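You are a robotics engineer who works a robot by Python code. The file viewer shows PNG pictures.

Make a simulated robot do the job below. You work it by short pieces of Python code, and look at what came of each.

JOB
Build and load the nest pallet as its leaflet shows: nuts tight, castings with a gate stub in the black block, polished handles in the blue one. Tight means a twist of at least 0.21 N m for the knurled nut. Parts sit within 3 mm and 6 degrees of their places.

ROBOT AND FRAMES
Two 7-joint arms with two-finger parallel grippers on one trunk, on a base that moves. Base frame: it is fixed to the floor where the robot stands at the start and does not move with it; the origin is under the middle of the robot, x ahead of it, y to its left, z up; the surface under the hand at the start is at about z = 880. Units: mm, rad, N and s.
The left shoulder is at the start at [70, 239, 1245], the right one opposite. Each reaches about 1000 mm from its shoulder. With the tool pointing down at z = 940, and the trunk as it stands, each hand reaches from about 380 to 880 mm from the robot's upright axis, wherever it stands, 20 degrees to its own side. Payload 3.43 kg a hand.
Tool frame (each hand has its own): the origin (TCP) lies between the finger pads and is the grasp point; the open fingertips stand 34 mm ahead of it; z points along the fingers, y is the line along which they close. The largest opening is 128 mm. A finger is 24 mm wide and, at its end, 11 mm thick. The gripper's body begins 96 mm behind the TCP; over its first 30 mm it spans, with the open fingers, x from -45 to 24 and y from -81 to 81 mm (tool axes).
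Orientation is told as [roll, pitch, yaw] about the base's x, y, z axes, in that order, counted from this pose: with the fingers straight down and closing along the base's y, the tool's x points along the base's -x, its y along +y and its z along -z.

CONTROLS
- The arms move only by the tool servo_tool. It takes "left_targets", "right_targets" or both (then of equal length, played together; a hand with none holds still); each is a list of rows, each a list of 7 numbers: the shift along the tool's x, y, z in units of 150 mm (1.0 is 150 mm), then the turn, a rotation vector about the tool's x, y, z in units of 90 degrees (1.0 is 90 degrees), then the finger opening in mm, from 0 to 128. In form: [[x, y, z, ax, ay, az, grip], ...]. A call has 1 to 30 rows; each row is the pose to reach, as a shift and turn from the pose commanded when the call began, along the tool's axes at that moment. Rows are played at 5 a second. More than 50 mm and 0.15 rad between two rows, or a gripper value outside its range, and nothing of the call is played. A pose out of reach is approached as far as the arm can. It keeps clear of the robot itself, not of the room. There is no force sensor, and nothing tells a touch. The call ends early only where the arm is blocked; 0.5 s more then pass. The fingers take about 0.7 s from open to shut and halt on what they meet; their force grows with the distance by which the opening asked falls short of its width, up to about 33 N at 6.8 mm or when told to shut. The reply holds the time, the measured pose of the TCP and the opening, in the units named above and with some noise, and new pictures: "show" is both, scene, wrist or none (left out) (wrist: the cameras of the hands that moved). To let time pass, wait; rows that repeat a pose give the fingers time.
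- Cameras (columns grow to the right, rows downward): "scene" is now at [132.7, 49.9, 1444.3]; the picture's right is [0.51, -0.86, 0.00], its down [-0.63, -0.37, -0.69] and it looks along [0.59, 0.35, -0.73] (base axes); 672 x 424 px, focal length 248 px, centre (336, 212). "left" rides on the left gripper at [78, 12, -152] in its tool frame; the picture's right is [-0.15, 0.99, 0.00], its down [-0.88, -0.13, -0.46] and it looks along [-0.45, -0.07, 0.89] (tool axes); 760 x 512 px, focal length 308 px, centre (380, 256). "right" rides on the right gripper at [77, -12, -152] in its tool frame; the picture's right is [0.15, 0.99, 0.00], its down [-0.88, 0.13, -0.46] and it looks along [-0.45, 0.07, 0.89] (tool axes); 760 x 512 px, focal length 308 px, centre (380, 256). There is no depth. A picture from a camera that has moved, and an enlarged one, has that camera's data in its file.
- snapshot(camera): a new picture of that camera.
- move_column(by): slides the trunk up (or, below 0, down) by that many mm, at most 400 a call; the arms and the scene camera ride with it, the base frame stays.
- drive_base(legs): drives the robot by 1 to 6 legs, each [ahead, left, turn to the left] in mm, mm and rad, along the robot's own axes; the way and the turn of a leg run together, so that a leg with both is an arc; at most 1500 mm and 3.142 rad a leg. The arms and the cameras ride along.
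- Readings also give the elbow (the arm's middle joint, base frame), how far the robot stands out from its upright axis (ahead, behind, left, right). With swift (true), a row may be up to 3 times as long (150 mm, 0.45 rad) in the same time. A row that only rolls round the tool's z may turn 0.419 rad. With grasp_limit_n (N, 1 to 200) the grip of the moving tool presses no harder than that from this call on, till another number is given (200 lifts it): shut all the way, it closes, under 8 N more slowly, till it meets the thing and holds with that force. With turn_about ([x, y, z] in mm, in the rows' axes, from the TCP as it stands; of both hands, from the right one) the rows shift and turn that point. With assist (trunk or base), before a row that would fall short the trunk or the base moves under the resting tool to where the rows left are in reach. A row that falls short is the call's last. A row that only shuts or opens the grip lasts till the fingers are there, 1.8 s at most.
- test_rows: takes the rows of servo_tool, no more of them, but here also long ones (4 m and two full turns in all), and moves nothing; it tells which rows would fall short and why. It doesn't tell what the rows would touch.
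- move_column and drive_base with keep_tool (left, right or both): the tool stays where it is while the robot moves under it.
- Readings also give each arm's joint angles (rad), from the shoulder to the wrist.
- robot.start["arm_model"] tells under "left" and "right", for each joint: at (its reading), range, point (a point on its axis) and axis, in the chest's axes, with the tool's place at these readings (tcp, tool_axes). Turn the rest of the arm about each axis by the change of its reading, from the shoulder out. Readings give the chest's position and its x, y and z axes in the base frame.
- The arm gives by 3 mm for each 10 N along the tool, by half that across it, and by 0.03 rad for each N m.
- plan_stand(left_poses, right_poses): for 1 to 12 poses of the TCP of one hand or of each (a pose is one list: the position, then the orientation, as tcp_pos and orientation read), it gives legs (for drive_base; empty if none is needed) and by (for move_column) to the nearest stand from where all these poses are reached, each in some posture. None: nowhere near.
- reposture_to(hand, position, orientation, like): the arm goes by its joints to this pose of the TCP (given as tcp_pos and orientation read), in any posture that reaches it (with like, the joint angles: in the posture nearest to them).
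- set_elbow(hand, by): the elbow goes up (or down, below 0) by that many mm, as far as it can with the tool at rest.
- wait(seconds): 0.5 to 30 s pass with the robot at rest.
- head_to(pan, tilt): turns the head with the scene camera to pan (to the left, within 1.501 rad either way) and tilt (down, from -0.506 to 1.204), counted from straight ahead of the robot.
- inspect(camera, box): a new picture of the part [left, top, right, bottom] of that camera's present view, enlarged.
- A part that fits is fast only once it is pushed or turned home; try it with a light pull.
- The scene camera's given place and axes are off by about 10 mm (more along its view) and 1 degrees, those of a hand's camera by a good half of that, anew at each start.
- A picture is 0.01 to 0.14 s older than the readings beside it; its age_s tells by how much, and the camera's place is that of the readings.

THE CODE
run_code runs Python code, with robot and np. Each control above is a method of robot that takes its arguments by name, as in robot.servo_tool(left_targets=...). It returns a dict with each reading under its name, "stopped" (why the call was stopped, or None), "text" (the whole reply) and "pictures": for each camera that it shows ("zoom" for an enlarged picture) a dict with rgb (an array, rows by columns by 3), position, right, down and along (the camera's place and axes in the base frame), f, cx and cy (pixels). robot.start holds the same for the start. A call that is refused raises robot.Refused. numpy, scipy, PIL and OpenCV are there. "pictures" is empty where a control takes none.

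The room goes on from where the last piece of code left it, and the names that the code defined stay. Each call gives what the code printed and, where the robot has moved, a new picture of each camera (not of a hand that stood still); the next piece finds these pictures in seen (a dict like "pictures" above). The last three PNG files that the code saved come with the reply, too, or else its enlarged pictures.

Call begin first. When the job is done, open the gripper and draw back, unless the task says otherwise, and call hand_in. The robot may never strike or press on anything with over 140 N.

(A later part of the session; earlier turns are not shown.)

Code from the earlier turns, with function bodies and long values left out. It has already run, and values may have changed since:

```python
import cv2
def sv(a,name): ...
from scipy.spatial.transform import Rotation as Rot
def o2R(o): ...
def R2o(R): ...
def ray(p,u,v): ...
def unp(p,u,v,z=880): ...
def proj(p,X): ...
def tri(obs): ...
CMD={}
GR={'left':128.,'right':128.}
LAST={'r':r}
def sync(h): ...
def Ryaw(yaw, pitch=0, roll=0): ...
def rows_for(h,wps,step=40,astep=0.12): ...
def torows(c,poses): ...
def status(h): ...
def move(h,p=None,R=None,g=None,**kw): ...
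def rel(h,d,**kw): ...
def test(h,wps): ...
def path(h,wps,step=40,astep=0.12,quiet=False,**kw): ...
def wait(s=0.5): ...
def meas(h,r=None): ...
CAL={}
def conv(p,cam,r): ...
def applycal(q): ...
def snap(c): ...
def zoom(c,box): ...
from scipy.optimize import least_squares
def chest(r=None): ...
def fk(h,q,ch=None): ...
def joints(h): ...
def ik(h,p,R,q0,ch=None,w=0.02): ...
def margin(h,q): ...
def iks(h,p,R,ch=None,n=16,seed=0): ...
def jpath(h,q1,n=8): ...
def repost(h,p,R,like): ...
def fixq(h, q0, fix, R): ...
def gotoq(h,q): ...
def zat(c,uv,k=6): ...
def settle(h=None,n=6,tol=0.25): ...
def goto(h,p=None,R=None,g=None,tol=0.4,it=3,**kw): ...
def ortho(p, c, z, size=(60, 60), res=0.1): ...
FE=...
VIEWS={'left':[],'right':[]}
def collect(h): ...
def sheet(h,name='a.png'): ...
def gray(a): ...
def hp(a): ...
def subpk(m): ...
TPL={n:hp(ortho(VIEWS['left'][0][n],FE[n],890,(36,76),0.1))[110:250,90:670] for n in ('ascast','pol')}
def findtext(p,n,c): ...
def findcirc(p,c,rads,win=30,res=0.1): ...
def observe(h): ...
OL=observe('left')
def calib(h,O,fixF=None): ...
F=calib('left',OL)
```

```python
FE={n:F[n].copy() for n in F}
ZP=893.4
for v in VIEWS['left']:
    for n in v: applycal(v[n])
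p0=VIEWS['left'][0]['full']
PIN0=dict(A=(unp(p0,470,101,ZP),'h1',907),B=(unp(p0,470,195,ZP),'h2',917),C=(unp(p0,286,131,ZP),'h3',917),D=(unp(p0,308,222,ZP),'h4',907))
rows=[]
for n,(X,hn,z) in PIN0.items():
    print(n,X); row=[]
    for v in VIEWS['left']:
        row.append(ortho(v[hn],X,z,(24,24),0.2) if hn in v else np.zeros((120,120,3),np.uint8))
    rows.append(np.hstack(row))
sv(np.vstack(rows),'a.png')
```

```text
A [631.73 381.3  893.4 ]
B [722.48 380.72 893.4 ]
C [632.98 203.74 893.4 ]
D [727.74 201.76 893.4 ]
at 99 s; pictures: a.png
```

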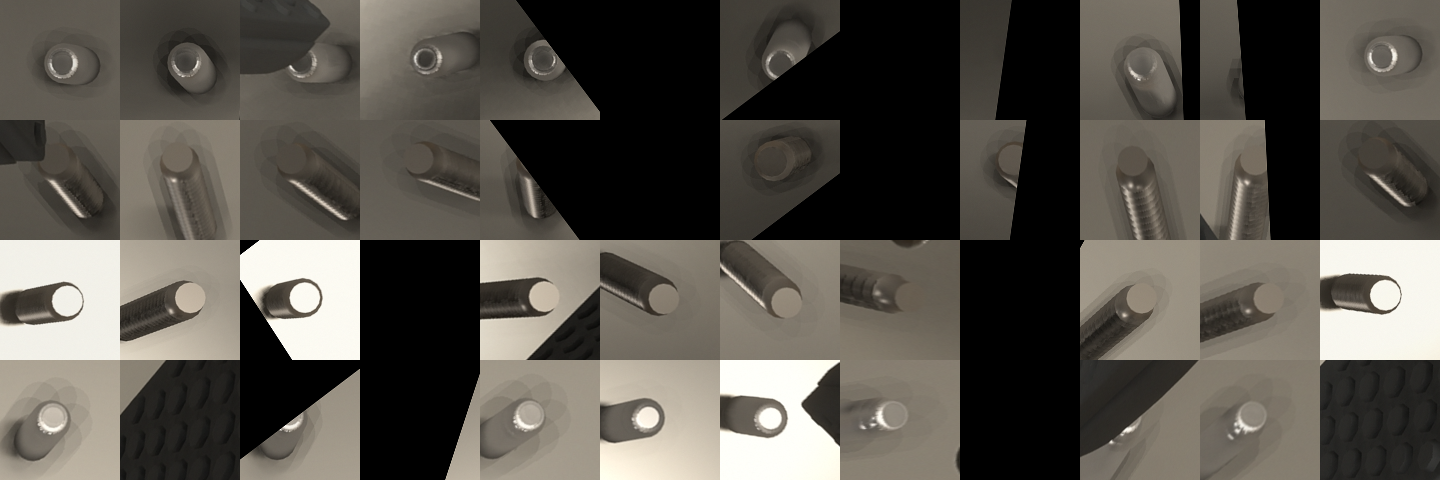

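```python
use=dict(A=[0,1,3,9,11],B=[1,2,3,6,9,11],C=[0,1,2,4,5,6,9,10,11],D=[0,4,5,6,7,10])
off=dict(A=(-0.5,-0.5),B=(4,1),C=(0.3,-1.2),D=(0.7,2))
PIN={}
for n,(X,hn,z) in PIN0.items():
    c=np.array([X[0]+off[n][0],X[1]+off[n][1],z]); obs=[]
    for k in use[n]:
        p=VIEWS['left'][k][hn]; Xc,s,rad=findcirc(p,c,[2.2,2.4] if n in 'AD' else [2.9,3.1],win=11)
        print(n,k,Xc,round(s,2),rad)
        if s>0.45: obs.append((p,proj(p,Xc)))
    PIN[n]=tri(obs)[0]; print('==',n,PIN[n])
print(PIN['A']-PIN['C'],PIN['B']-PIN['D'])
goto('left',[780,290,1030],Ryaw(0)); print(joints('left'))
```

```text
A 0 [631.12 381.19 907.  ] 0.64 2.4
A 1 [631.62 380.17 907.  ] 0.55 2.2
A 3 [631.82 380.18 907.  ] 0.68 2.4
A 9 [631.03 380.96 907.  ] 0.39 2.2
A 11 [632.35 381.27 907.  ] 0.67 2.4
== A [631.76 381.03 906.05]
B 1 [727.04 381.19 917.  ] 0.56 2.9
B 2 [726.64 382.46 917.  ] 0.42 2.9
B 3 [726.71 380.94 917.  ] 0.55 2.9
B 6 [726.15 382.3  917.  ] 0.41 2.9
B 9 [726.31 382.18 917.  ] 0.64 2.9
B 11 [727.69 382.   917.  ] 0.4 2.9
== B [727.11 381.71 916.3 ]
C 0 [632.77 202.3  917.  ] 0.87 3.1
C 1 [633.4  201.72 917.  ] 0.78 3.1
C 2 [633.46 202.76 917.  ] 0.91 3.1
C 4 [633.67 202.95 917.  ] 0.75 3.1
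C 5 [633.21 202.97 917.  ] 0.75 2.9
C 6 [632.45 202.44 917.  ] 0.73 3.1
C 9 [633.31 203.43 917.  ] 0.61 2.9
C 10 [633.28 202.02 917.  ] 0.59 2.9
C 11 [633.95 202.69 917.  ] 0.87 3.1
== C [633.26 202.86 917.53]
D 0 [728.19 202.61 907.  ] 0.61 2.4
D 4 [729.19 203.62 907.  ] 0.6 2.4
D 5 [728.15 204.21 907.  ] 0.82 2.2
D 6 [728.1  203.68 907.  ] 0.87 2.2
D 7 [728.84 202.68 907.  ] 0.65 2.4
D 10 [728.92 203.07 907.  ] 0.65 2.4
== D [728.38 203.73 907.55]
[ -1.5  178.17 -11.48] [ -1.27 177.97   8.74]
left pos [ 779.08  292.01 1030.4 ] rpy [-0.29  0.    0.06] gap 127.9 | err [-0.92  2.01  0.4 ] [-0.29 -0.    0.06]
[ 1.73  0.28 -1.68  1.28  1.74 -1.55  0.99]
at 105 s; pictures: scene, left
```

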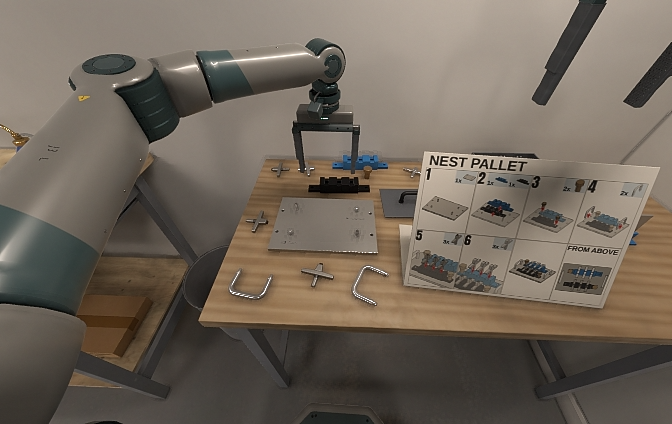

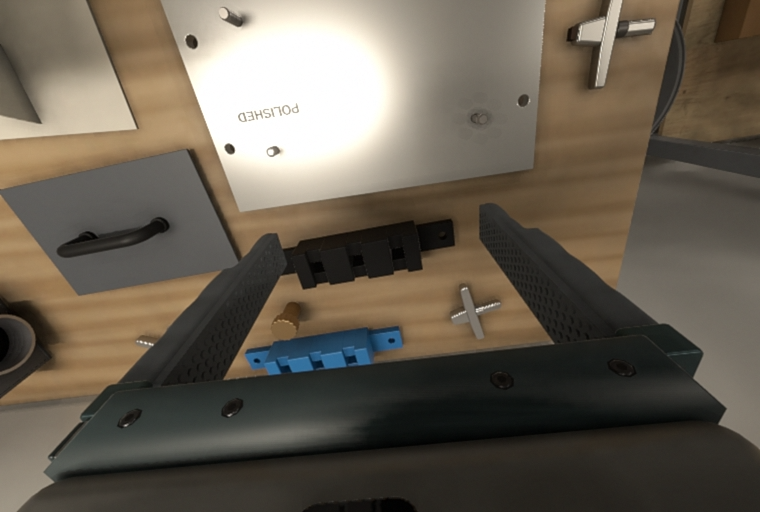

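```python
def trace(h,n=4):
    for i in range(n):
        wait(0.5); print('   ',LAST['r']['time_s'],meas(h)[0]-CMD[h][0],np.degrees(Rot.from_matrix(meas(h)[1]@CMD[h][1].T).as_rotvec()),chest()[0],joints(h).round(3).tolist())
trace('left',3)
for d in ([0,-2,0],[0,-1,0],[0,-1,0],[0,1,0],[0,1,0],[1,0,0],[1,0,0],[-1,0,0],[0,0,0],[0,0,0]):
    rel('left',d,quiet=True); print(d,meas('left')[0]-CMD['left'][0]); trace('left',2)
```

```text
105.2 [-0.83  1.98  0.5 ] [-0.29 -0.11  0.06] [  82.6   229.45 1203.3 ] [1.733, 0.283, -1.676, 1.283, 1.737, -1.552, 0.991]
    105.7 [-0.83  1.98  0.5 ] [-0.29 -0.11  0.06] [  82.6   229.45 1203.3 ] [1.733, 0.283, -1.676, 1.283, 1.737, -1.552, 0.991]
    106.2 [-0.8   2.07  0.5 ] [-0.29 -0.11  0.06] [  82.6   229.45 1203.3 ] [1.733, 0.283, -1.676, 1.283, 1.737, -1.552, 0.991]
[0, -2, 0] [-2.1  -0.45 -0.3 ]
    107.5 [-2.04 -0.26 -0.2 ] [0.11 0.11 0.06] [  82.6   229.45 1203.3 ] [1.733, 0.272, -1.677, 1.278, 1.737, -1.559, 0.995]
    108.0 [-2.04 -0.26 -0.2 ] [0.11 0.11 0.06] [  82.6   229.45 1203.3 ] [1.733, 0.272, -1.677, 1.278, 1.737, -1.559, 0.995]
[0, -1, 0] [-1.02  0.3   0.2 ]
    109.0 [-1.06  0.21  0.1 ] [0.11 0.11 0.06] [  82.57  229.35 1203.3 ] [1.733, 0.271, -1.677, 1.274, 1.737, -1.559, 0.995]
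    109.5 [-1.06  0.21  0.1 ] [0.11 0.11 0.06] [  82.57  229.35 1203.3 ] [1.733, 0.271, -1.677, 1.274, 1.737, -1.559, 0.995]
[0, -1, 0] [-1.75  1.33 -0.6 ]
    110.6 [-1.72  1.43 -0.4 ] [0.11 0.11 0.06] [  82.57  229.35 1203.3 ] [1.733, 0.271, -1.677, 1.278, 1.737, -1.559, 0.997]
    111.1 [-1.44  1.33 -0.4 ] [0.11 0.11 0.06] [  82.57  229.35 1203.3 ] [1.733, 0.271, -1.677, 1.276, 1.737, -1.559, 0.997]
[0, 1, 0] [-1.21  0.36  0.1 ]
    112.1 [-1.28  0.49  0.1 ] [0.11 0.11 0.06] [  82.57  229.35 1203.3 ] [1.733, 0.272, -1.677, 1.278, 1.735, -1.559, 0.995]
    112.6 [-1.25  0.59  0.1 ] [0.11 0.11 0.06] [  82.57  229.35 1203.3 ] [1.733, 0.272, -1.677, 1.278, 1.735, -1.559, 0.995]
[0, 1, 0] [-1.91  0.76 -0.1 ]
    113.7 [-1.46  1.13  0.  ] [0.11 0.11 0.06] [  82.57  229.35 1203.3 ] [1.733, 0.276, -1.676, 1.281, 1.735, -1.559, 0.997]
    114.2 [-1.5   1.04  0.  ] [0.11 0.11 0.06] [  82.57  229.35 1203.3 ] [1.733, 0.276, -1.676, 1.281, 1.735, -1.559, 0.997]
[1, 0, 0] [-2.09  1.01  0.7 ]
    115.3 [-2.12  0.91  0.6 ] [0.11 0.11 0.06] [  82.57  229.35 1203.3 ] [1.733, 0.274, -1.676, 1.274, 1.735, -1.559, 0.991]
    115.8 [-2.09  1.01  0.6 ] [0.11 0.11 0.06] [  82.57  229.35 1203.3 ] [1.733, 0.274, -1.676, 1.274, 1.735, -1.559, 0.991]
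[1, 0, 0] [-1.25  1.76  0.2 ]
    116.8 [-1.31  1.57  0.1 ] [0.11 0.11 0.06] [  82.57  229.35 1203.3 ] [1.733, 0.271, -1.676, 1.269, 1.735, -1.56, 0.988]
    117.3 [-1.31  1.57  0.1 ] [0.11 0.11 0.06] [  82.57  229.35 1203.3 ] [1.733, 0.271, -1.676, 1.269, 1.735, -1.56, 0.988]
[-1, 0, 0] [-2.27  1.7   0.2 ]
    118.3 [-1.99  1.61  0.3 ] [0.11 0.11 0.06] [  82.57  229.35 1203.3 ] [1.733, 0.272, -1.676, 1.276, 1.735, -1.56, 0.993]
    118.8 [-2.08  1.64  0.2 ] [0.11 0.11 0.06] [  82.57  229.35 1203.3 ] [1.733, 0.272, -1.676, 1.276, 1.735, -1.56, 0.993]
[0, 0, 0] [-2.08  1.64  0.2 ]
    119.6 [-2.08  1.64  0.2 ] [0.11 0.11 0.06] [  82.57  229.35 1203.3 ] [1.733, 0.272, -1.676, 1.276, 1.735, -1.56, 0.993]
    120.1 [-2.08  1.64  0.2 ] [0.11 0.11 0.06] [  82.57  229.35 1203.3 ] [1.733, 0.272, -1.676, 1.276, 1.735, -1.56, 0.993]
[0, 0, 0] [-2.08  1.64  0.2 ]
    120.9 [-2.08  1.64  0.2 ] [0.11 0.11 0.06] [  82.57  229.35 1203.3 ] [1.733, 0.272, -1.676, 1.276, 1.735, -1.56, 0.993]
    121.4 [-2.08  1.64  0.2 ] [0.11 0.11 0.06] [  82.57  229.35 1203.3 ] [1.733, 0.272, -1.676, 1.276, 1.735, -1.56, 0.993]
at 121 s; pictures: scene
```

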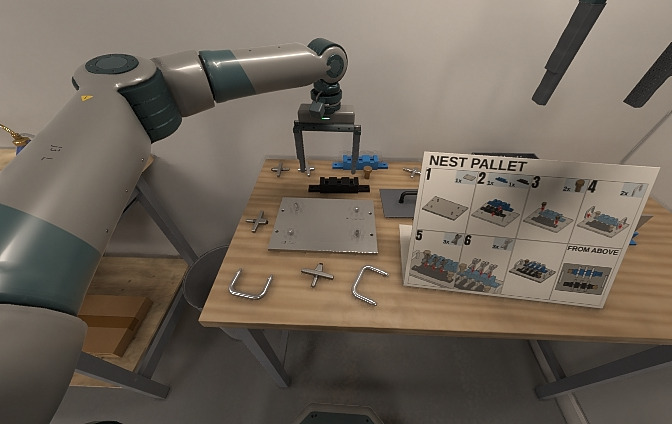

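```python
def goto(h,p=None,R=None,g=None,tol=0.5,atol=0.25,it=6,quiet=False,ztol=None,**kw):
    p=CMD[h][0].copy() if p is None else np.array(p,float); R=CMD[h][1] if R is None else R
    if not move(h,p,R,g,quiet=True,**kw): return False
    settle()
    for i in range(it):
        m,Rm=meas(h); e=m-p; er=Rot.from_matrix(Rm@R.T).as_rotvec()
        if np.linalg.norm(e[:2])<tol and abs(e[2])<(ztol or tol*1.5) and np.degrees(np.linalg.norm(er))<atol: break
        k=0.9 if np.linalg.norm(e)>2 else 0.55
        CMD[h]=(p+k*e,Rot.from_rotvec(k*er).as_matrix()@R)
        if not move(h,p,R,quiet=True): return False
        wait(0.5)
    if not quiet: status(h)
    return True
def zw(c,X,k=6): 
    return zat(c,proj(snap(c),X),k)
goto('left',[820,290,1040],Ryaw(0))
B1=snap('left'); bk1=zw('left',[841,256,900],3); bl1=zw('left',[960,180,900],3)
move('left',[800,300,1040],Ryaw(-90)); settle()
B2=snap('left'); bk2=zw('left',[841,256,900],2.5); bl2=zw('left',[960,180,900],3)
sv(np.vstack([np.hstack([bk1['rgb'],bk2['rgb']]),np.hstack([bl1['rgb'],bl2['rgb']])]),'a.png')
print(joints('left'))
```

```text
left pos [ 819.96  289.72 1039.5 ] rpy [-0.11 -0.17  0.06] gap 127.9 | err [-0.04 -0.28 -0.5 ] [-0.11 -0.17  0.06]
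left pos [ 799.17  298.79 1039.7 ] rpy [  0.17   0.11 -90.24] gap 127.9 | err [-0.83 -1.21 -0.3 ] [ 0.11 -0.17 -0.24]
[ 1.7   0.26 -1.6   1.19  1.67 -1.62 -0.64]
at 133 s; pictures: scene, left, a.png
```

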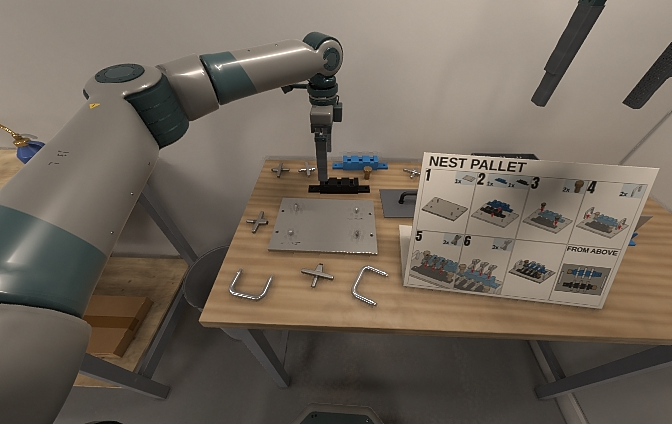

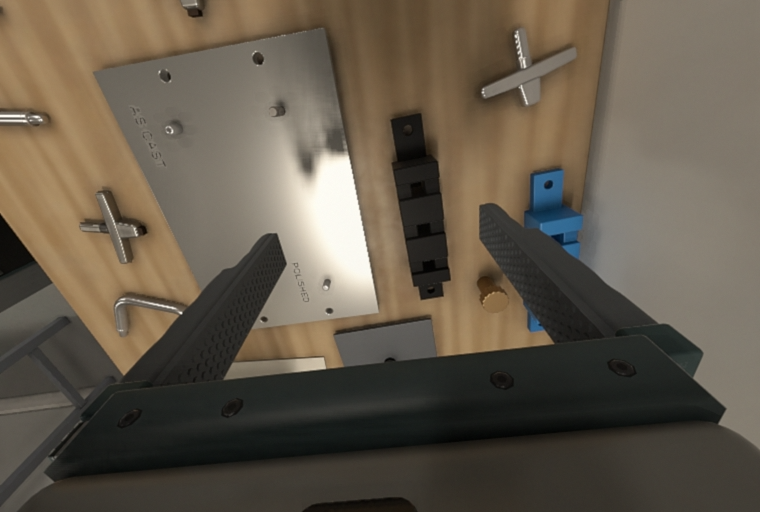

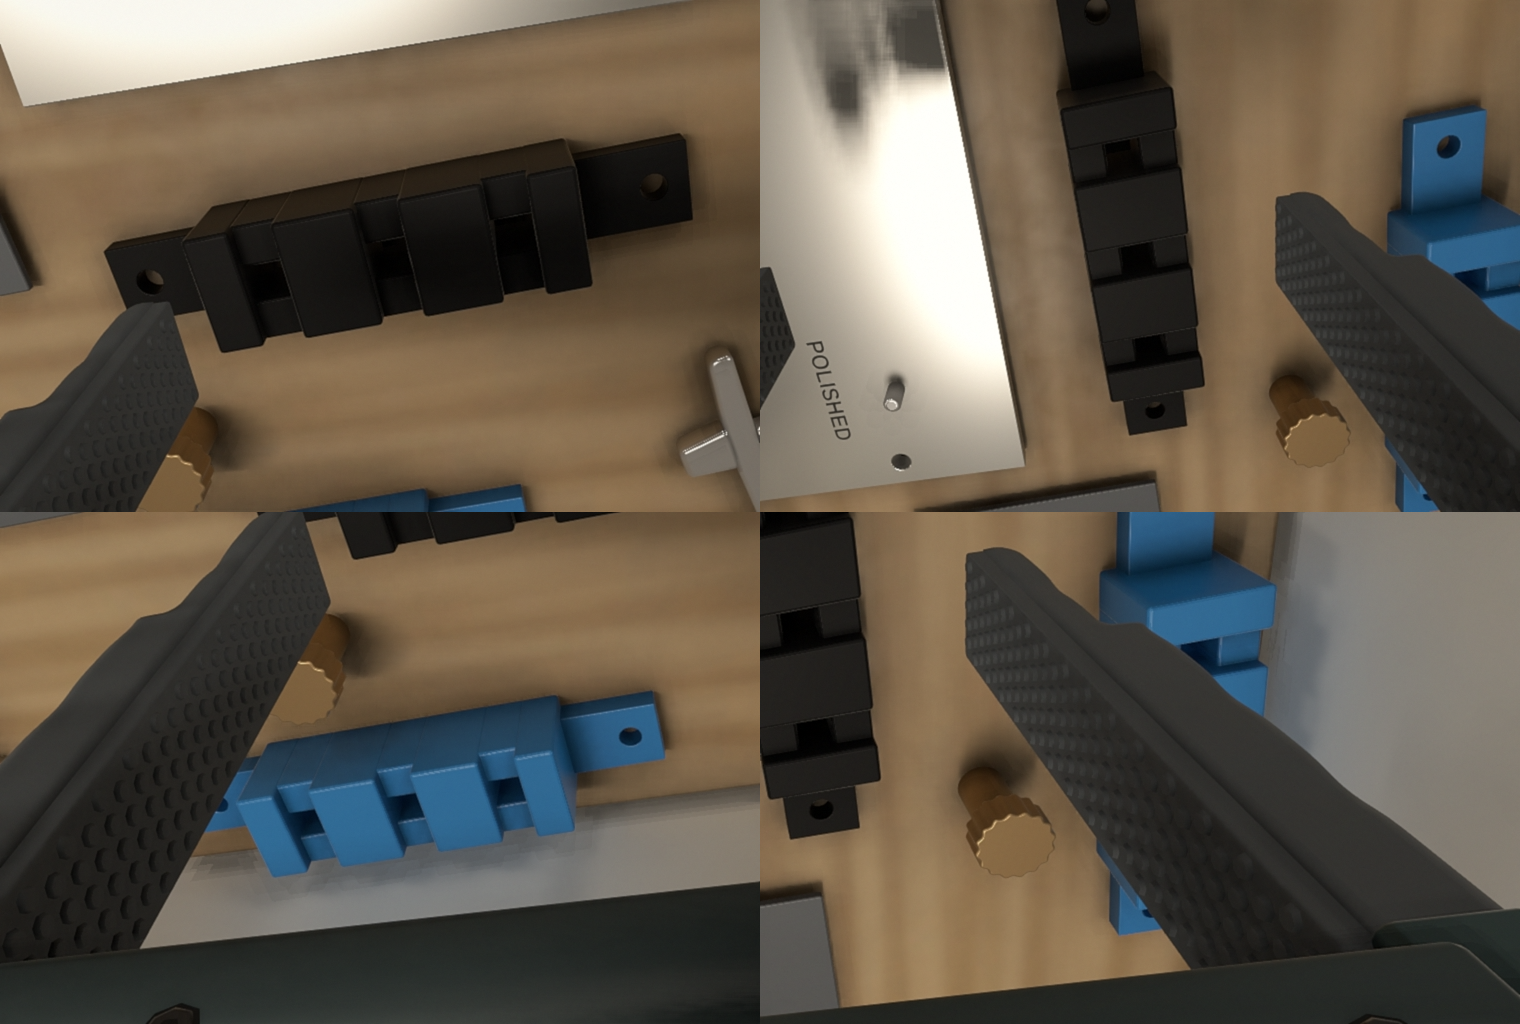

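```python
for n,(a,b) in dict(holeL=((654,186),(336,9)),holeR=((150,281),(394,411)),tLn=((576,168),(301,108)),tLf=((591,287),(413,88)),tRn=((184,241),(351,401)),tRf=((221,352),(444,386))).items():
    print(n,tri([(bk1,a),(bk2,b)]))
print('blue holeL',tri([(bl1,(630,736-512)),(bk2,(1448-760,146))]))
print('plate corner',tri([(bk1,(23,105)),(bk2,(264,466))]))
print('wall', unp(bl1,700,792-512,883),unp(bl1,200,857-512,883),unp(bl2,1275-760,20,883))
sv(np.vstack([ortho(bk1,[841,256],891,(70,230),0.2),ortho(bk2,[841,256],891,(70,230),0.2),ortho(bk1,[841,256],923,(70,230),0.2),ortho(bk2,[841,256],923,(70,230),0.2)]),'a.png')
```

```text
holeL (array([834.14, 349.92, 885.88]), [array([-0.1,  0.2]), array([-0.2, -0.1])])
holeR (array([842.76, 171.98, 888.81]), [array([-0.5,  0.9]), array([-0.6, -0.5])])
tLn (array([816.22, 322.13, 914.76]), [array([-0.3,  0.4]), array([-0.3, -0.3])])
tLf (array([855.8 , 323.36, 914.66]), [array([-0.5,  0.7]), array([-0.6, -0.5])])
tRn (array([822.09, 197.94, 915.37]), [array([-0.6,  1. ]), array([-0.7, -0.6])])
tRf (array([861.89, 198.79, 914.29]), [array([-0.4,  0.7]), array([-0.5, -0.4])])
blue holeL (array([967.97, 279.4 , 887.5 ]), [array([-0.,  0.]), array([-0., -0.])])
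plate corner (array([778.04, 151.22, 891.31]), [array([-0.5,  0.8]), array([-0.5, -0.4])])
wall [1005.13  304.97  883.  ] [1010.35   80.5   883.  ] [1006.94  258.71  883.  ]
at 133 s; pictures: a.png
```

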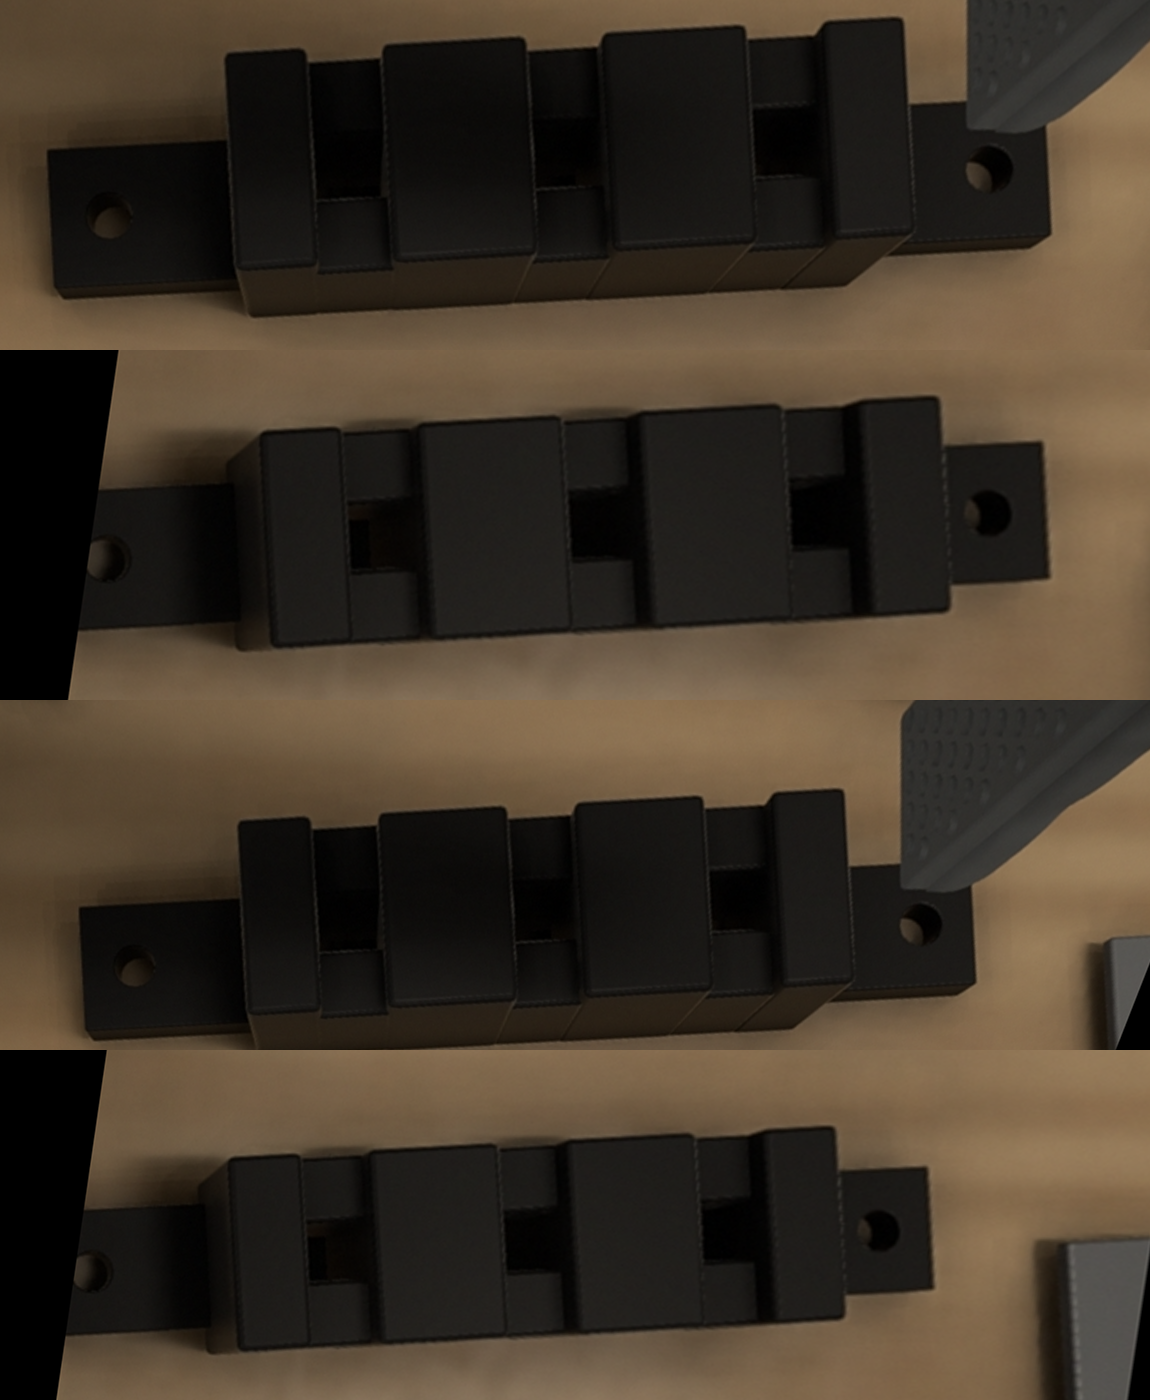

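```python
move('left',[700,600,1080],Ryaw(0)); settle(); W1=snap('left'); sv(W1['rgb'],'a.png')
move('left',[560,680,1120],Ryaw(0,0,-20)); settle(); W2=snap('left'); print(joints('left'))
```

```text
left pos [ 699.36  602.36 1080.2 ] rpy [-0.17 -0.17 -0.46] gap 127.9 | err [-0.64  2.36  0.2 ] [-0.17 -0.17 -0.46]
left pos [ 558.27  681.12 1118.8 ] rpy [-20.11  -0.11  -0.17] gap 127.9 | err [-1.73  1.12 -1.2 ] [-0.11 -0.11 -0.17]
[ 1.88  1.38 -1.55  1.84  2.03 -1.69  0.55]
at 140 s; pictures: scene, left, a.png
```

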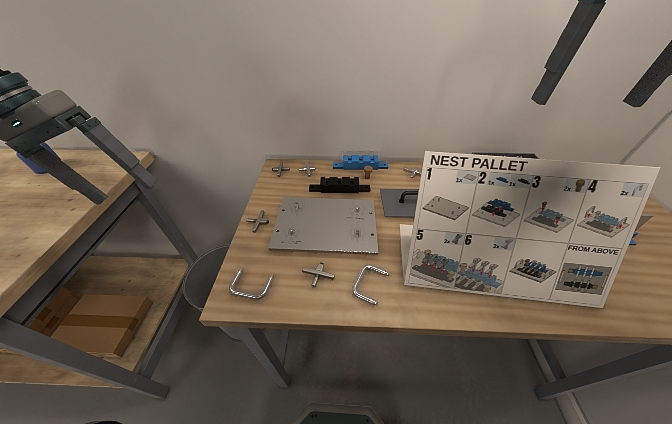

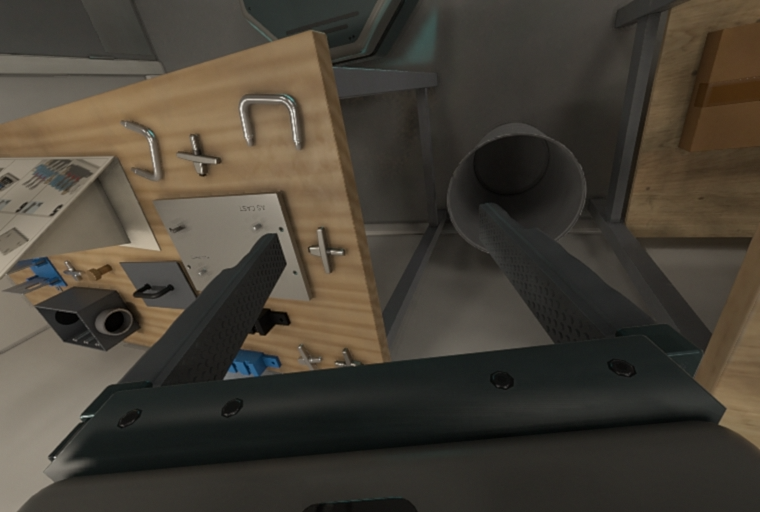

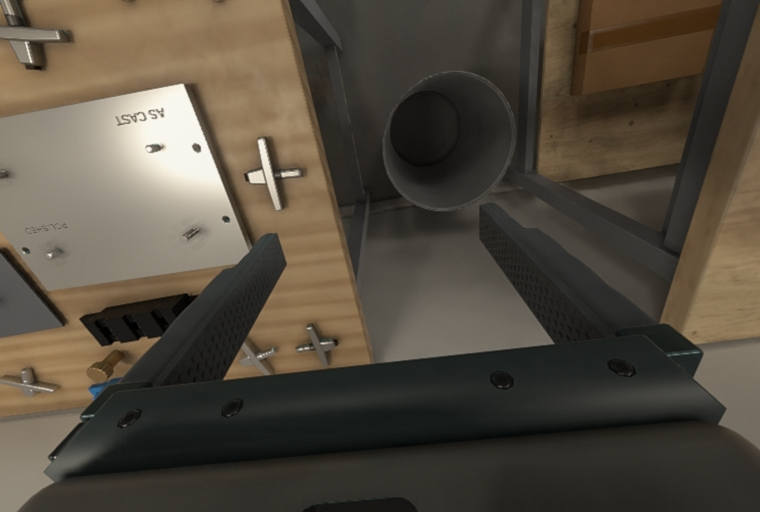

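```python
za=zoom('left',[340,170,500,278]); sv(za['rgb'],'a.png')
zb=zoom('left',[230,0,470,160]); sv(zb['rgb'],'b.png')
for z in (0,60,100):
    print(z,unp(W2,390,224,z),unp(W2,390,234,z),unp(W1,400,199,z),unp(W1,400,208,z))
print('leg foot',unp(W2,436,72,0),unp(W2,436,87,0))
print('table corner',unp(W2,314,30,881),unp(W2,385,360,881), unp(W1,373,362,881))
```

```text
0 [1004.64  260.51    0.  ] [1055.91  253.67    0.  ] [1002.98  644.12    0.  ] [1041.37  639.62    0.  ]
60 [979.58 283.54  60.  ] [1028.4   277.03   60.  ] [984.31 642.72  60.  ] [1020.84  638.44   60.  ]
100 [962.88 298.9  100.  ] [1010.07  292.61  100.  ] [971.87 641.79 100.  ] [1007.15  637.66  100.  ]
leg foot [426.49 509.77   0.  ] [472.98 507.06   0.  ]
table corner [401.6  539.58 881.  ] [908.45 552.72 881.  ] [983.82 551.1  881.  ]
at 140 s; pictures: a.png, b.png
```

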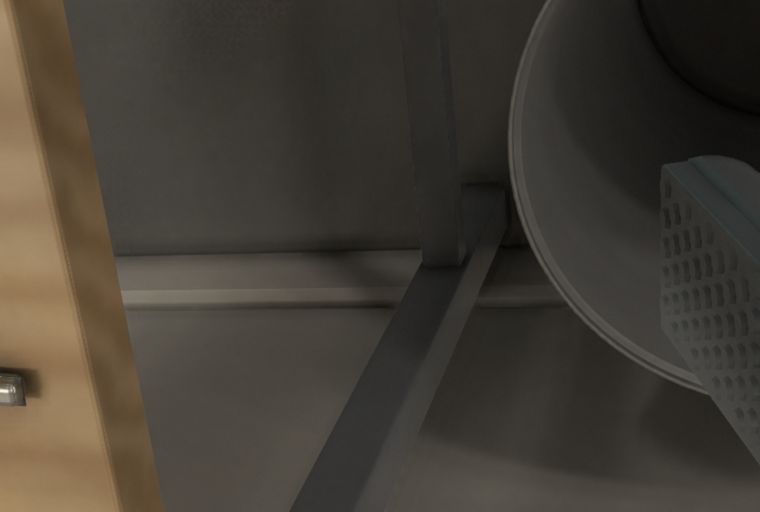

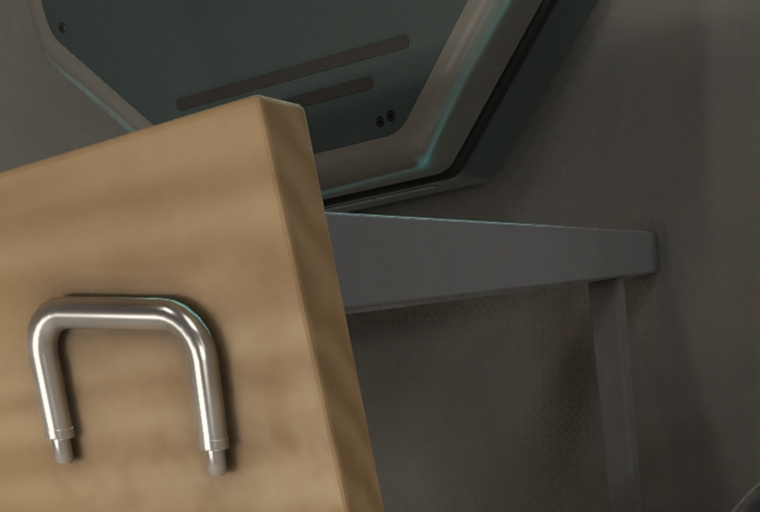

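```python
print('base vertex',unp(zb,490,182,20),unp(zb,425,165,300))
path('left',[([700,400,1060],Ryaw(0),None),([838.4,261,1000],Ryaw(-87.2),64)])
goto('left',tol=0.8); print(joints('left'))
pa=zw('left',[834.1,349.9,888],6); pb=zw('left',[842.8,172,888],6)
ha=findcirc(pa,[834.1,349.9,888],[4.3,4.5,4.7,4.9],win=20); hb=findcirc(pb,[842.8,172,888],[4.3,4.5,4.7,4.9],win=20)
print(ha,hb)
def gain(a,k=2.5): return np.clip(a.astype(np.float32)*k,0,255).astype(np.uint8)
sv(gain(np.hstack([ortho(pa,ha[0],888,(40,40),0.1),ortho(pb,hb[0],888,(40,40),0.1)])),'a.png')
```

```text
base vertex [354.28 333.87  20.  ] [359.98 368.34 300.  ]
left pos [836.53 261.08 998.8 ] rpy [ -0.     0.23 -87.15] gap 64.2 | err [-1.87  0.08 -1.2 ] [0.23 0.01 0.05]
left pos [ 839.44  261.26 1000.8 ] rpy [ -0.29   0.   -87.32] gap 64.2 | err [1.04 0.26 0.8 ] [-0.01  0.29 -0.12]
[ 1.65  0.1  -1.63  0.9   1.67 -1.58 -0.73]
(array([833.64, 350.15, 888.  ]), np.float32(0.78519255), 4.5) (array([842.73, 171.93, 888.  ]), np.float32(0.756197), 4.9)
at 153 s; pictures: scene, left, a.png
```

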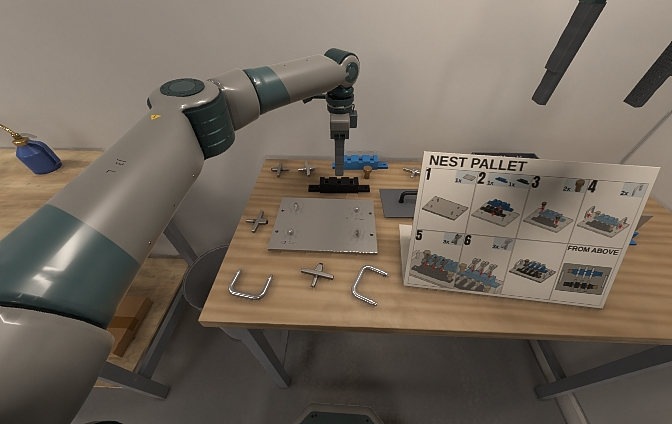

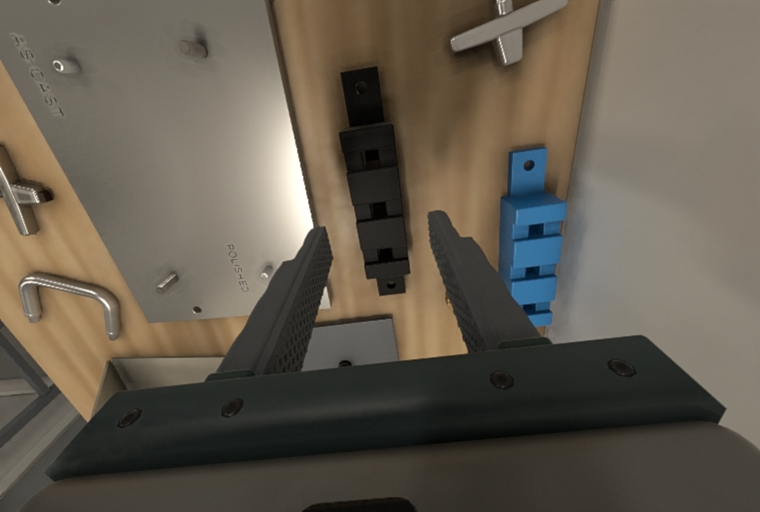

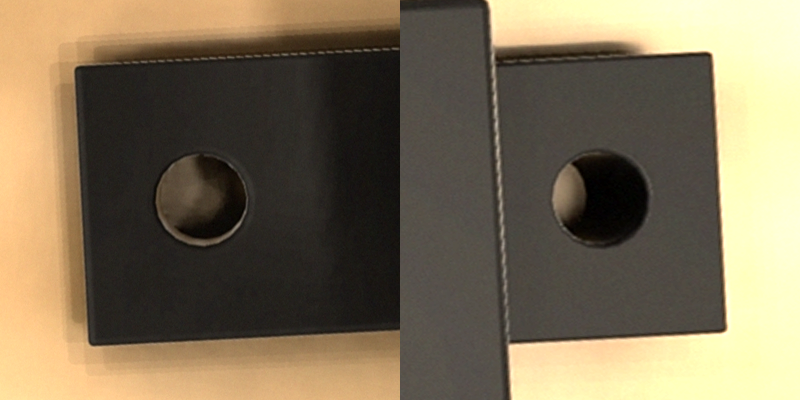

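```python
def grip(h,g,f=None,n=1):
    kw={} if f is None else dict(grasp_limit_n=f)
    r=robot.servo_tool(**{h+'_targets':[[0,0,0,0,0,0,float(g)]]*n},show='none',**kw); LAST['r']=r; GR[h]=g
    wait(0.5); status(h)
c=(ha[0]+hb[0])/2; d=ha[0]-hb[0]; yaw=np.degrees(np.arctan2(-d[0],d[1])); print(c,yaw)
goto('left',[c[0],c[1],960],Ryaw(-90+yaw),tol=0.8,it=3)
goto('left',[c[0],c[1],925],tol=0.8,it=3,step=20)
sv(snap('left')['rgb'],'a.png')
grip('left',0,30)
```

```text
[838.18 261.04 888.  ] 2.917949746301506
left pos [838.17 260.95 959.1 ] rpy [ -0.     0.23 -87.15] gap 64.2 | err [-0.01 -0.09 -0.9 ] [ 0.23  0.01 -0.06]
left pos [837.89 261.36 925.7 ] rpy [  0.06  -0.4  -87.15] gap 64.2 | err [-0.3   0.32  0.7 ] [-0.4  -0.08 -0.06]
left pos [838.58 260.28 924.8 ] rpy [ -0.06  -0.29 -87.15] gap 39.7 | err [ 0.4  -0.76 -0.2 ] [-0.29  0.04 -0.06]
at 163 s; pictures: scene, left, a.png
```

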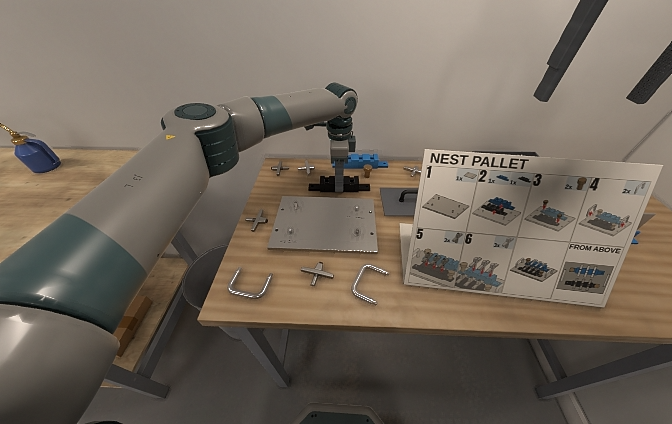

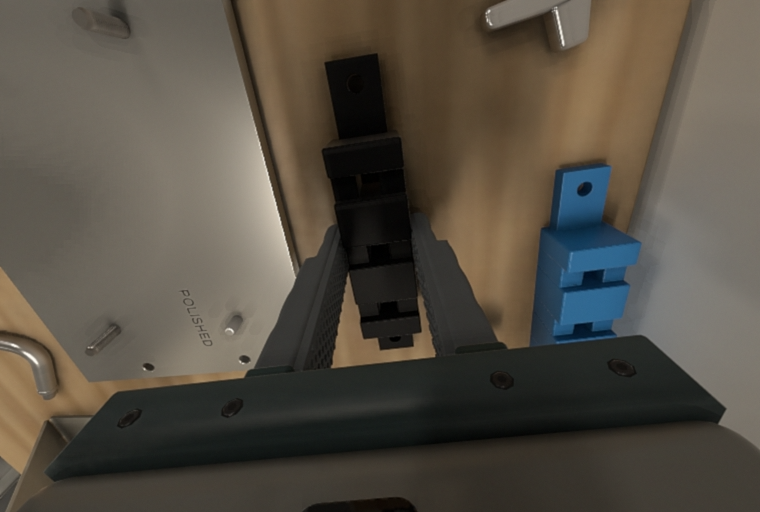

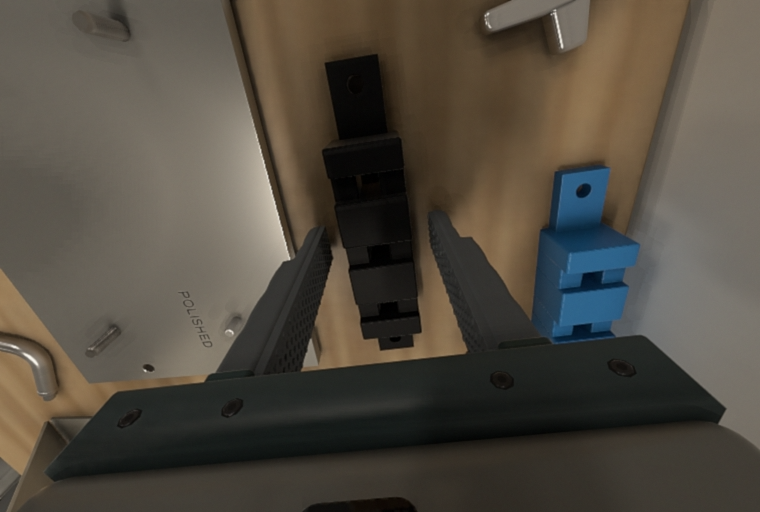

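```python
def xf(p,T0,T1):
    # picture p taken with tool at T1, expressed as if the tool stood at T0
    (p0,Ra),(p1,Rb)=T0,T1; M=Ra@Rb.T; q=dict(p)
    q['position']=p0+M@(p['position']-p1)
    for k in ('right','down','along'): q[k]=M@p[k]
    return q
def zheld(h,T0,X,k=6):
    s=xf(snap(h),T0,meas(h)); z=zat(h,proj(s,X),k); return xf(z,T0,meas(h))
G0=meas('left')
def blockholes(T0,ha,hb):
    pa=zheld('left',T0,ha); pb=zheld('left',T0,hb)
    a=findcirc(pa,ha,[4.5,4.7,4.9],win=16); b=findcirc(pb,hb,[4.7,4.9],win=16); print(a,b)
    return a[0],b[0],gain(np.hstack([ortho(pa,a[0],ha[2],(40,40),0.1),ortho(pb,b[0],hb[2],(40,40),0.1)]))
a1,b1,i1=blockholes(G0,ha[0],hb[0])
rel('left',[0,0,65],step=20); settle()
a2,b2,i2=blockholes(G0,ha[0],hb[0]); sv(np.vstack([i1,i2]),'a.png')
```

```text
(array([834.21, 349.5 , 888.  ]), np.float32(0.8410269), 4.5) (array([843.29, 170.09, 888.  ]), np.float32(0.4912095), 4.7)
left pos [837.61 262.72 989.2 ] rpy [ -0.06  -0.29 -87.15] gap 39.7 | err [-0.58  1.68 -0.8 ] [-0.29  0.04 -0.06]
(array([835.  , 348.18, 888.  ]), np.float32(0.86612475), 4.5) (array([844.3 , 168.25, 888.  ]), np.float32(0.43302616), 4.7)
at 165 s; pictures: scene, left, a.png
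```

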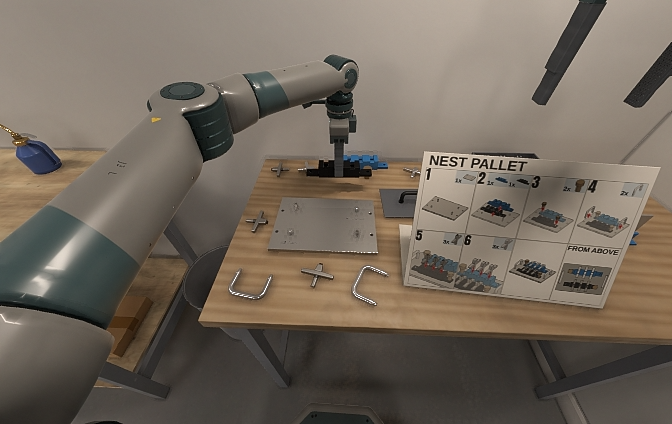

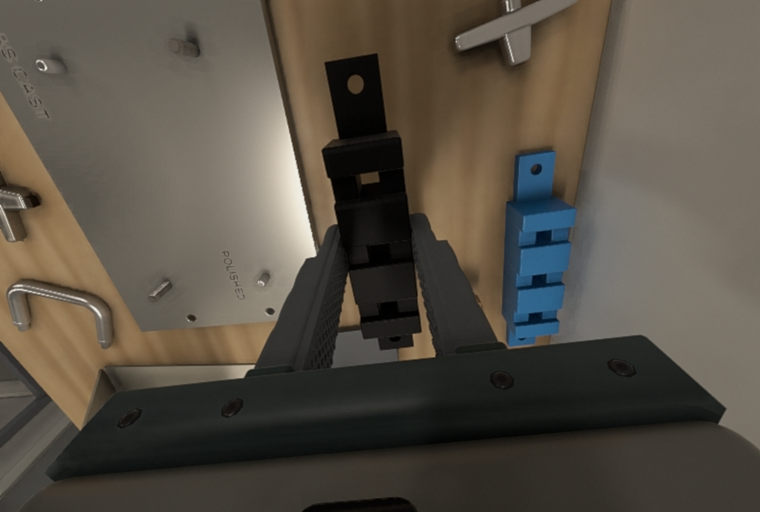

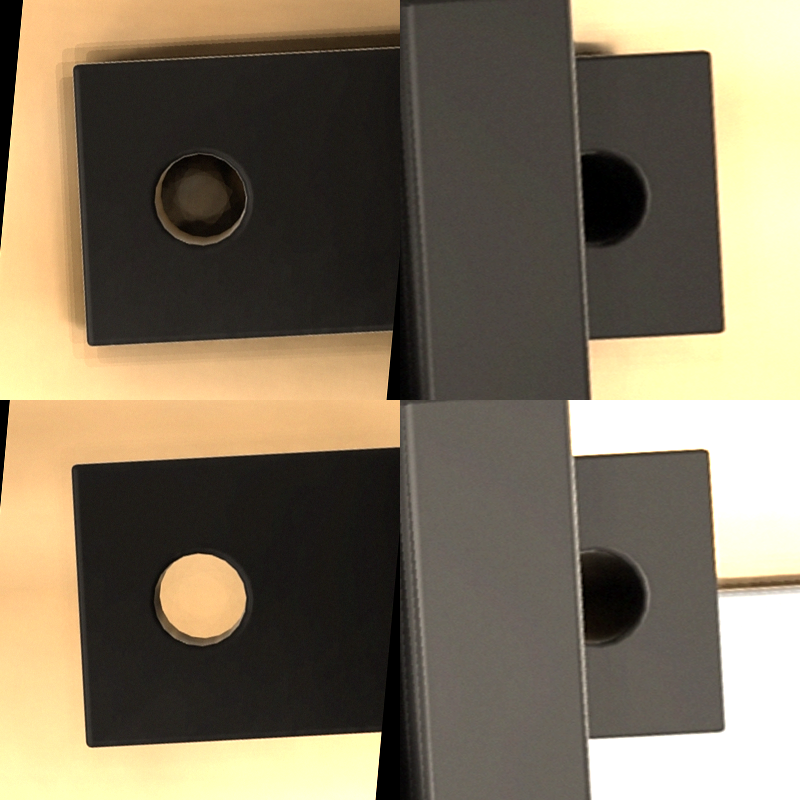

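```python
def mount(p):
    t,R=p['tcp']; w=p['raw']; M=np.stack([w['right'],w['down'],w['along']],1)
    return R.T@(w['position']-t), R.T@M
for v in VIEWS['left']:
    a,b=mount(v['full']); print(a,np.degrees(Rot.from_matrix(b).as_rotvec()))
for i in range(3):
    p=snap('left'); a,b=mount(p); print('now',a,np.degrees(Rot.from_matrix(b).as_rotvec()),p['raw']['position'],p['tcp'][0])
    wait(0.5)
print(G0)
```

```text
[  78.81   11.58 -153.94] [-20.09 -23.21  96.47]
[  77.18   10.97 -152.42] [-20.01 -23.2   96.4 ]
[  77.15   11.52 -152.58] [-20.15 -23.22  96.26]
[  76.91   10.82 -151.22] [-19.96 -23.24  96.52]
[  78.18   12.1  -151.53] [-20.08 -23.32  96.35]
[  77.39   11.33 -153.63] [-20.03 -23.16  96.34]
[  77.96   10.13 -153.56] [-20.2  -23.21  96.43]
[  76.58   12.51 -151.64] [-19.97 -23.29  96.43]
[  77.17   11.64 -151.49] [-19.95 -23.28  96.35]
[  77.51   13.46 -151.53] [-20.12 -23.26  96.33]
[  78.2    11.35 -153.48] [-20.08 -23.2   96.25]
[  76.77   11.58 -152.36] [-20.08 -23.31  96.36]
now [  76.32   13.35 -152.3 ] [-19.9  -23.26  96.36] [ 847.09  340.21 1141.  ] [837.45 262.56 989.1 ]
now [  76.35   13.26 -152.2 ] [-19.89 -23.27  96.36] [ 847.13  340.31 1140.8 ] [837.57 262.62 989.  ]
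now [  76.35   13.25 -152.3 ] [-19.89 -23.27  96.36] [ 847.13  340.31 1140.8 ] [837.57 262.62 988.9 ]
(array([838.58, 260.28, 924.8 ]), array([[-0.05,  1.  , -0.  ],
       [ 1.  ,  0.05, -0.01],
       [-0.  , -0.  , -1.  ]]))
at 166 s; pictures: scene
```

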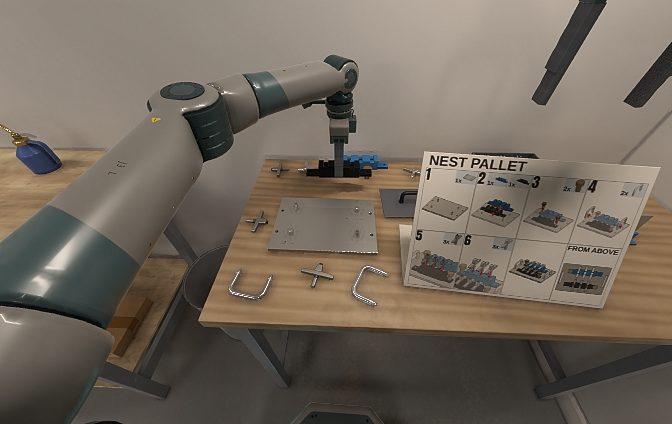

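```python
ms=[mount(v['full']) for v in VIEWS['left']]
MOUNT={'left':(np.mean([m[0] for m in ms],0),Rot.from_matrix([m[1] for m in ms]).mean().as_matrix())}
print(MOUNT)
def toolpose(p):
    w=p['raw']; M=np.stack([w['right'],w['down'],w['along']],1); U,_,Vt=np.linalg.svd(M); M=U@Vt
    a,b=MOUNT[p['cam']]; R=M@b.T; return w['position']-R@a,R
def held(p,T0): return xf(p,T0,toolpose(p))
def zheld(h,T0,X,k=6):
    s=held(snap(h),T0); return held(zat(h,proj(s,X),k),T0)
G0=(np.array([838.2,261,925.]),Ryaw(-87.1))
a2,b2,i2=blockholes(G0,ha[0],hb[0]); print(np.linalg.norm(a2-b2))
path('left',[([632.5,291.8,990],Ryaw(-89.5),None)]); settle()
def vis_offset(h,names,k=6,verbose=False):
    # mean of (true - seen) over the plate marks = correction to add to the camera's given place
    s=snap(h); out={}
    for n in names:
        X=FE[n]; z=zat(h,proj(s,X),k if n[0]=='h' else 4)
        if n[0]=='h': Xs,sc,_=findcirc(z,X,[4.9],win=20); ok=sc>0.45
        else: Xs,sc=findtext(z,n,X); ok=sc>0.75
        if verbose: print(n,X-Xs,round(float(sc),2))
        if ok: out[n]=X-Xs
    return s,out
s,o=vis_offset('left',['ascast','pol','h1','h2','h4'],verbose=True)
```

```text
{'left': (array([  77.49,   11.58, -152.45]), array([[-0.15, -0.88, -0.45],
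       [ 0.99, -0.13, -0.07],
       [-0.  , -0.46,  0.89]]))}
(array([833.08, 349.92, 888.  ]), np.float32(0.8769909), 4.7) (array([842.57, 169.94, 888.  ]), np.float32(0.4859156), 4.7)
180.2274502763509
left pos [633.52 293.17 986.  ] rpy [  0.23  -0.   -89.27] gap 0.0 | err [ 1.02  1.37 -4.  ] [ 0.   -0.23  0.23]
ascast [ 0.1  -0.97  0.  ] 0.89
pol [-0.11 -0.46  0.  ] 0.91
h1 [ 0.18 -0.54  0.  ] 0.74
h2 [5.45 7.34 0.  ] 0.15
h4 [-0.15 -0.28  0.  ] 0.81
at 169 s; pictures: scene, left, 318_zoom.png, 319_zoom.png, 320_zoom.png
```

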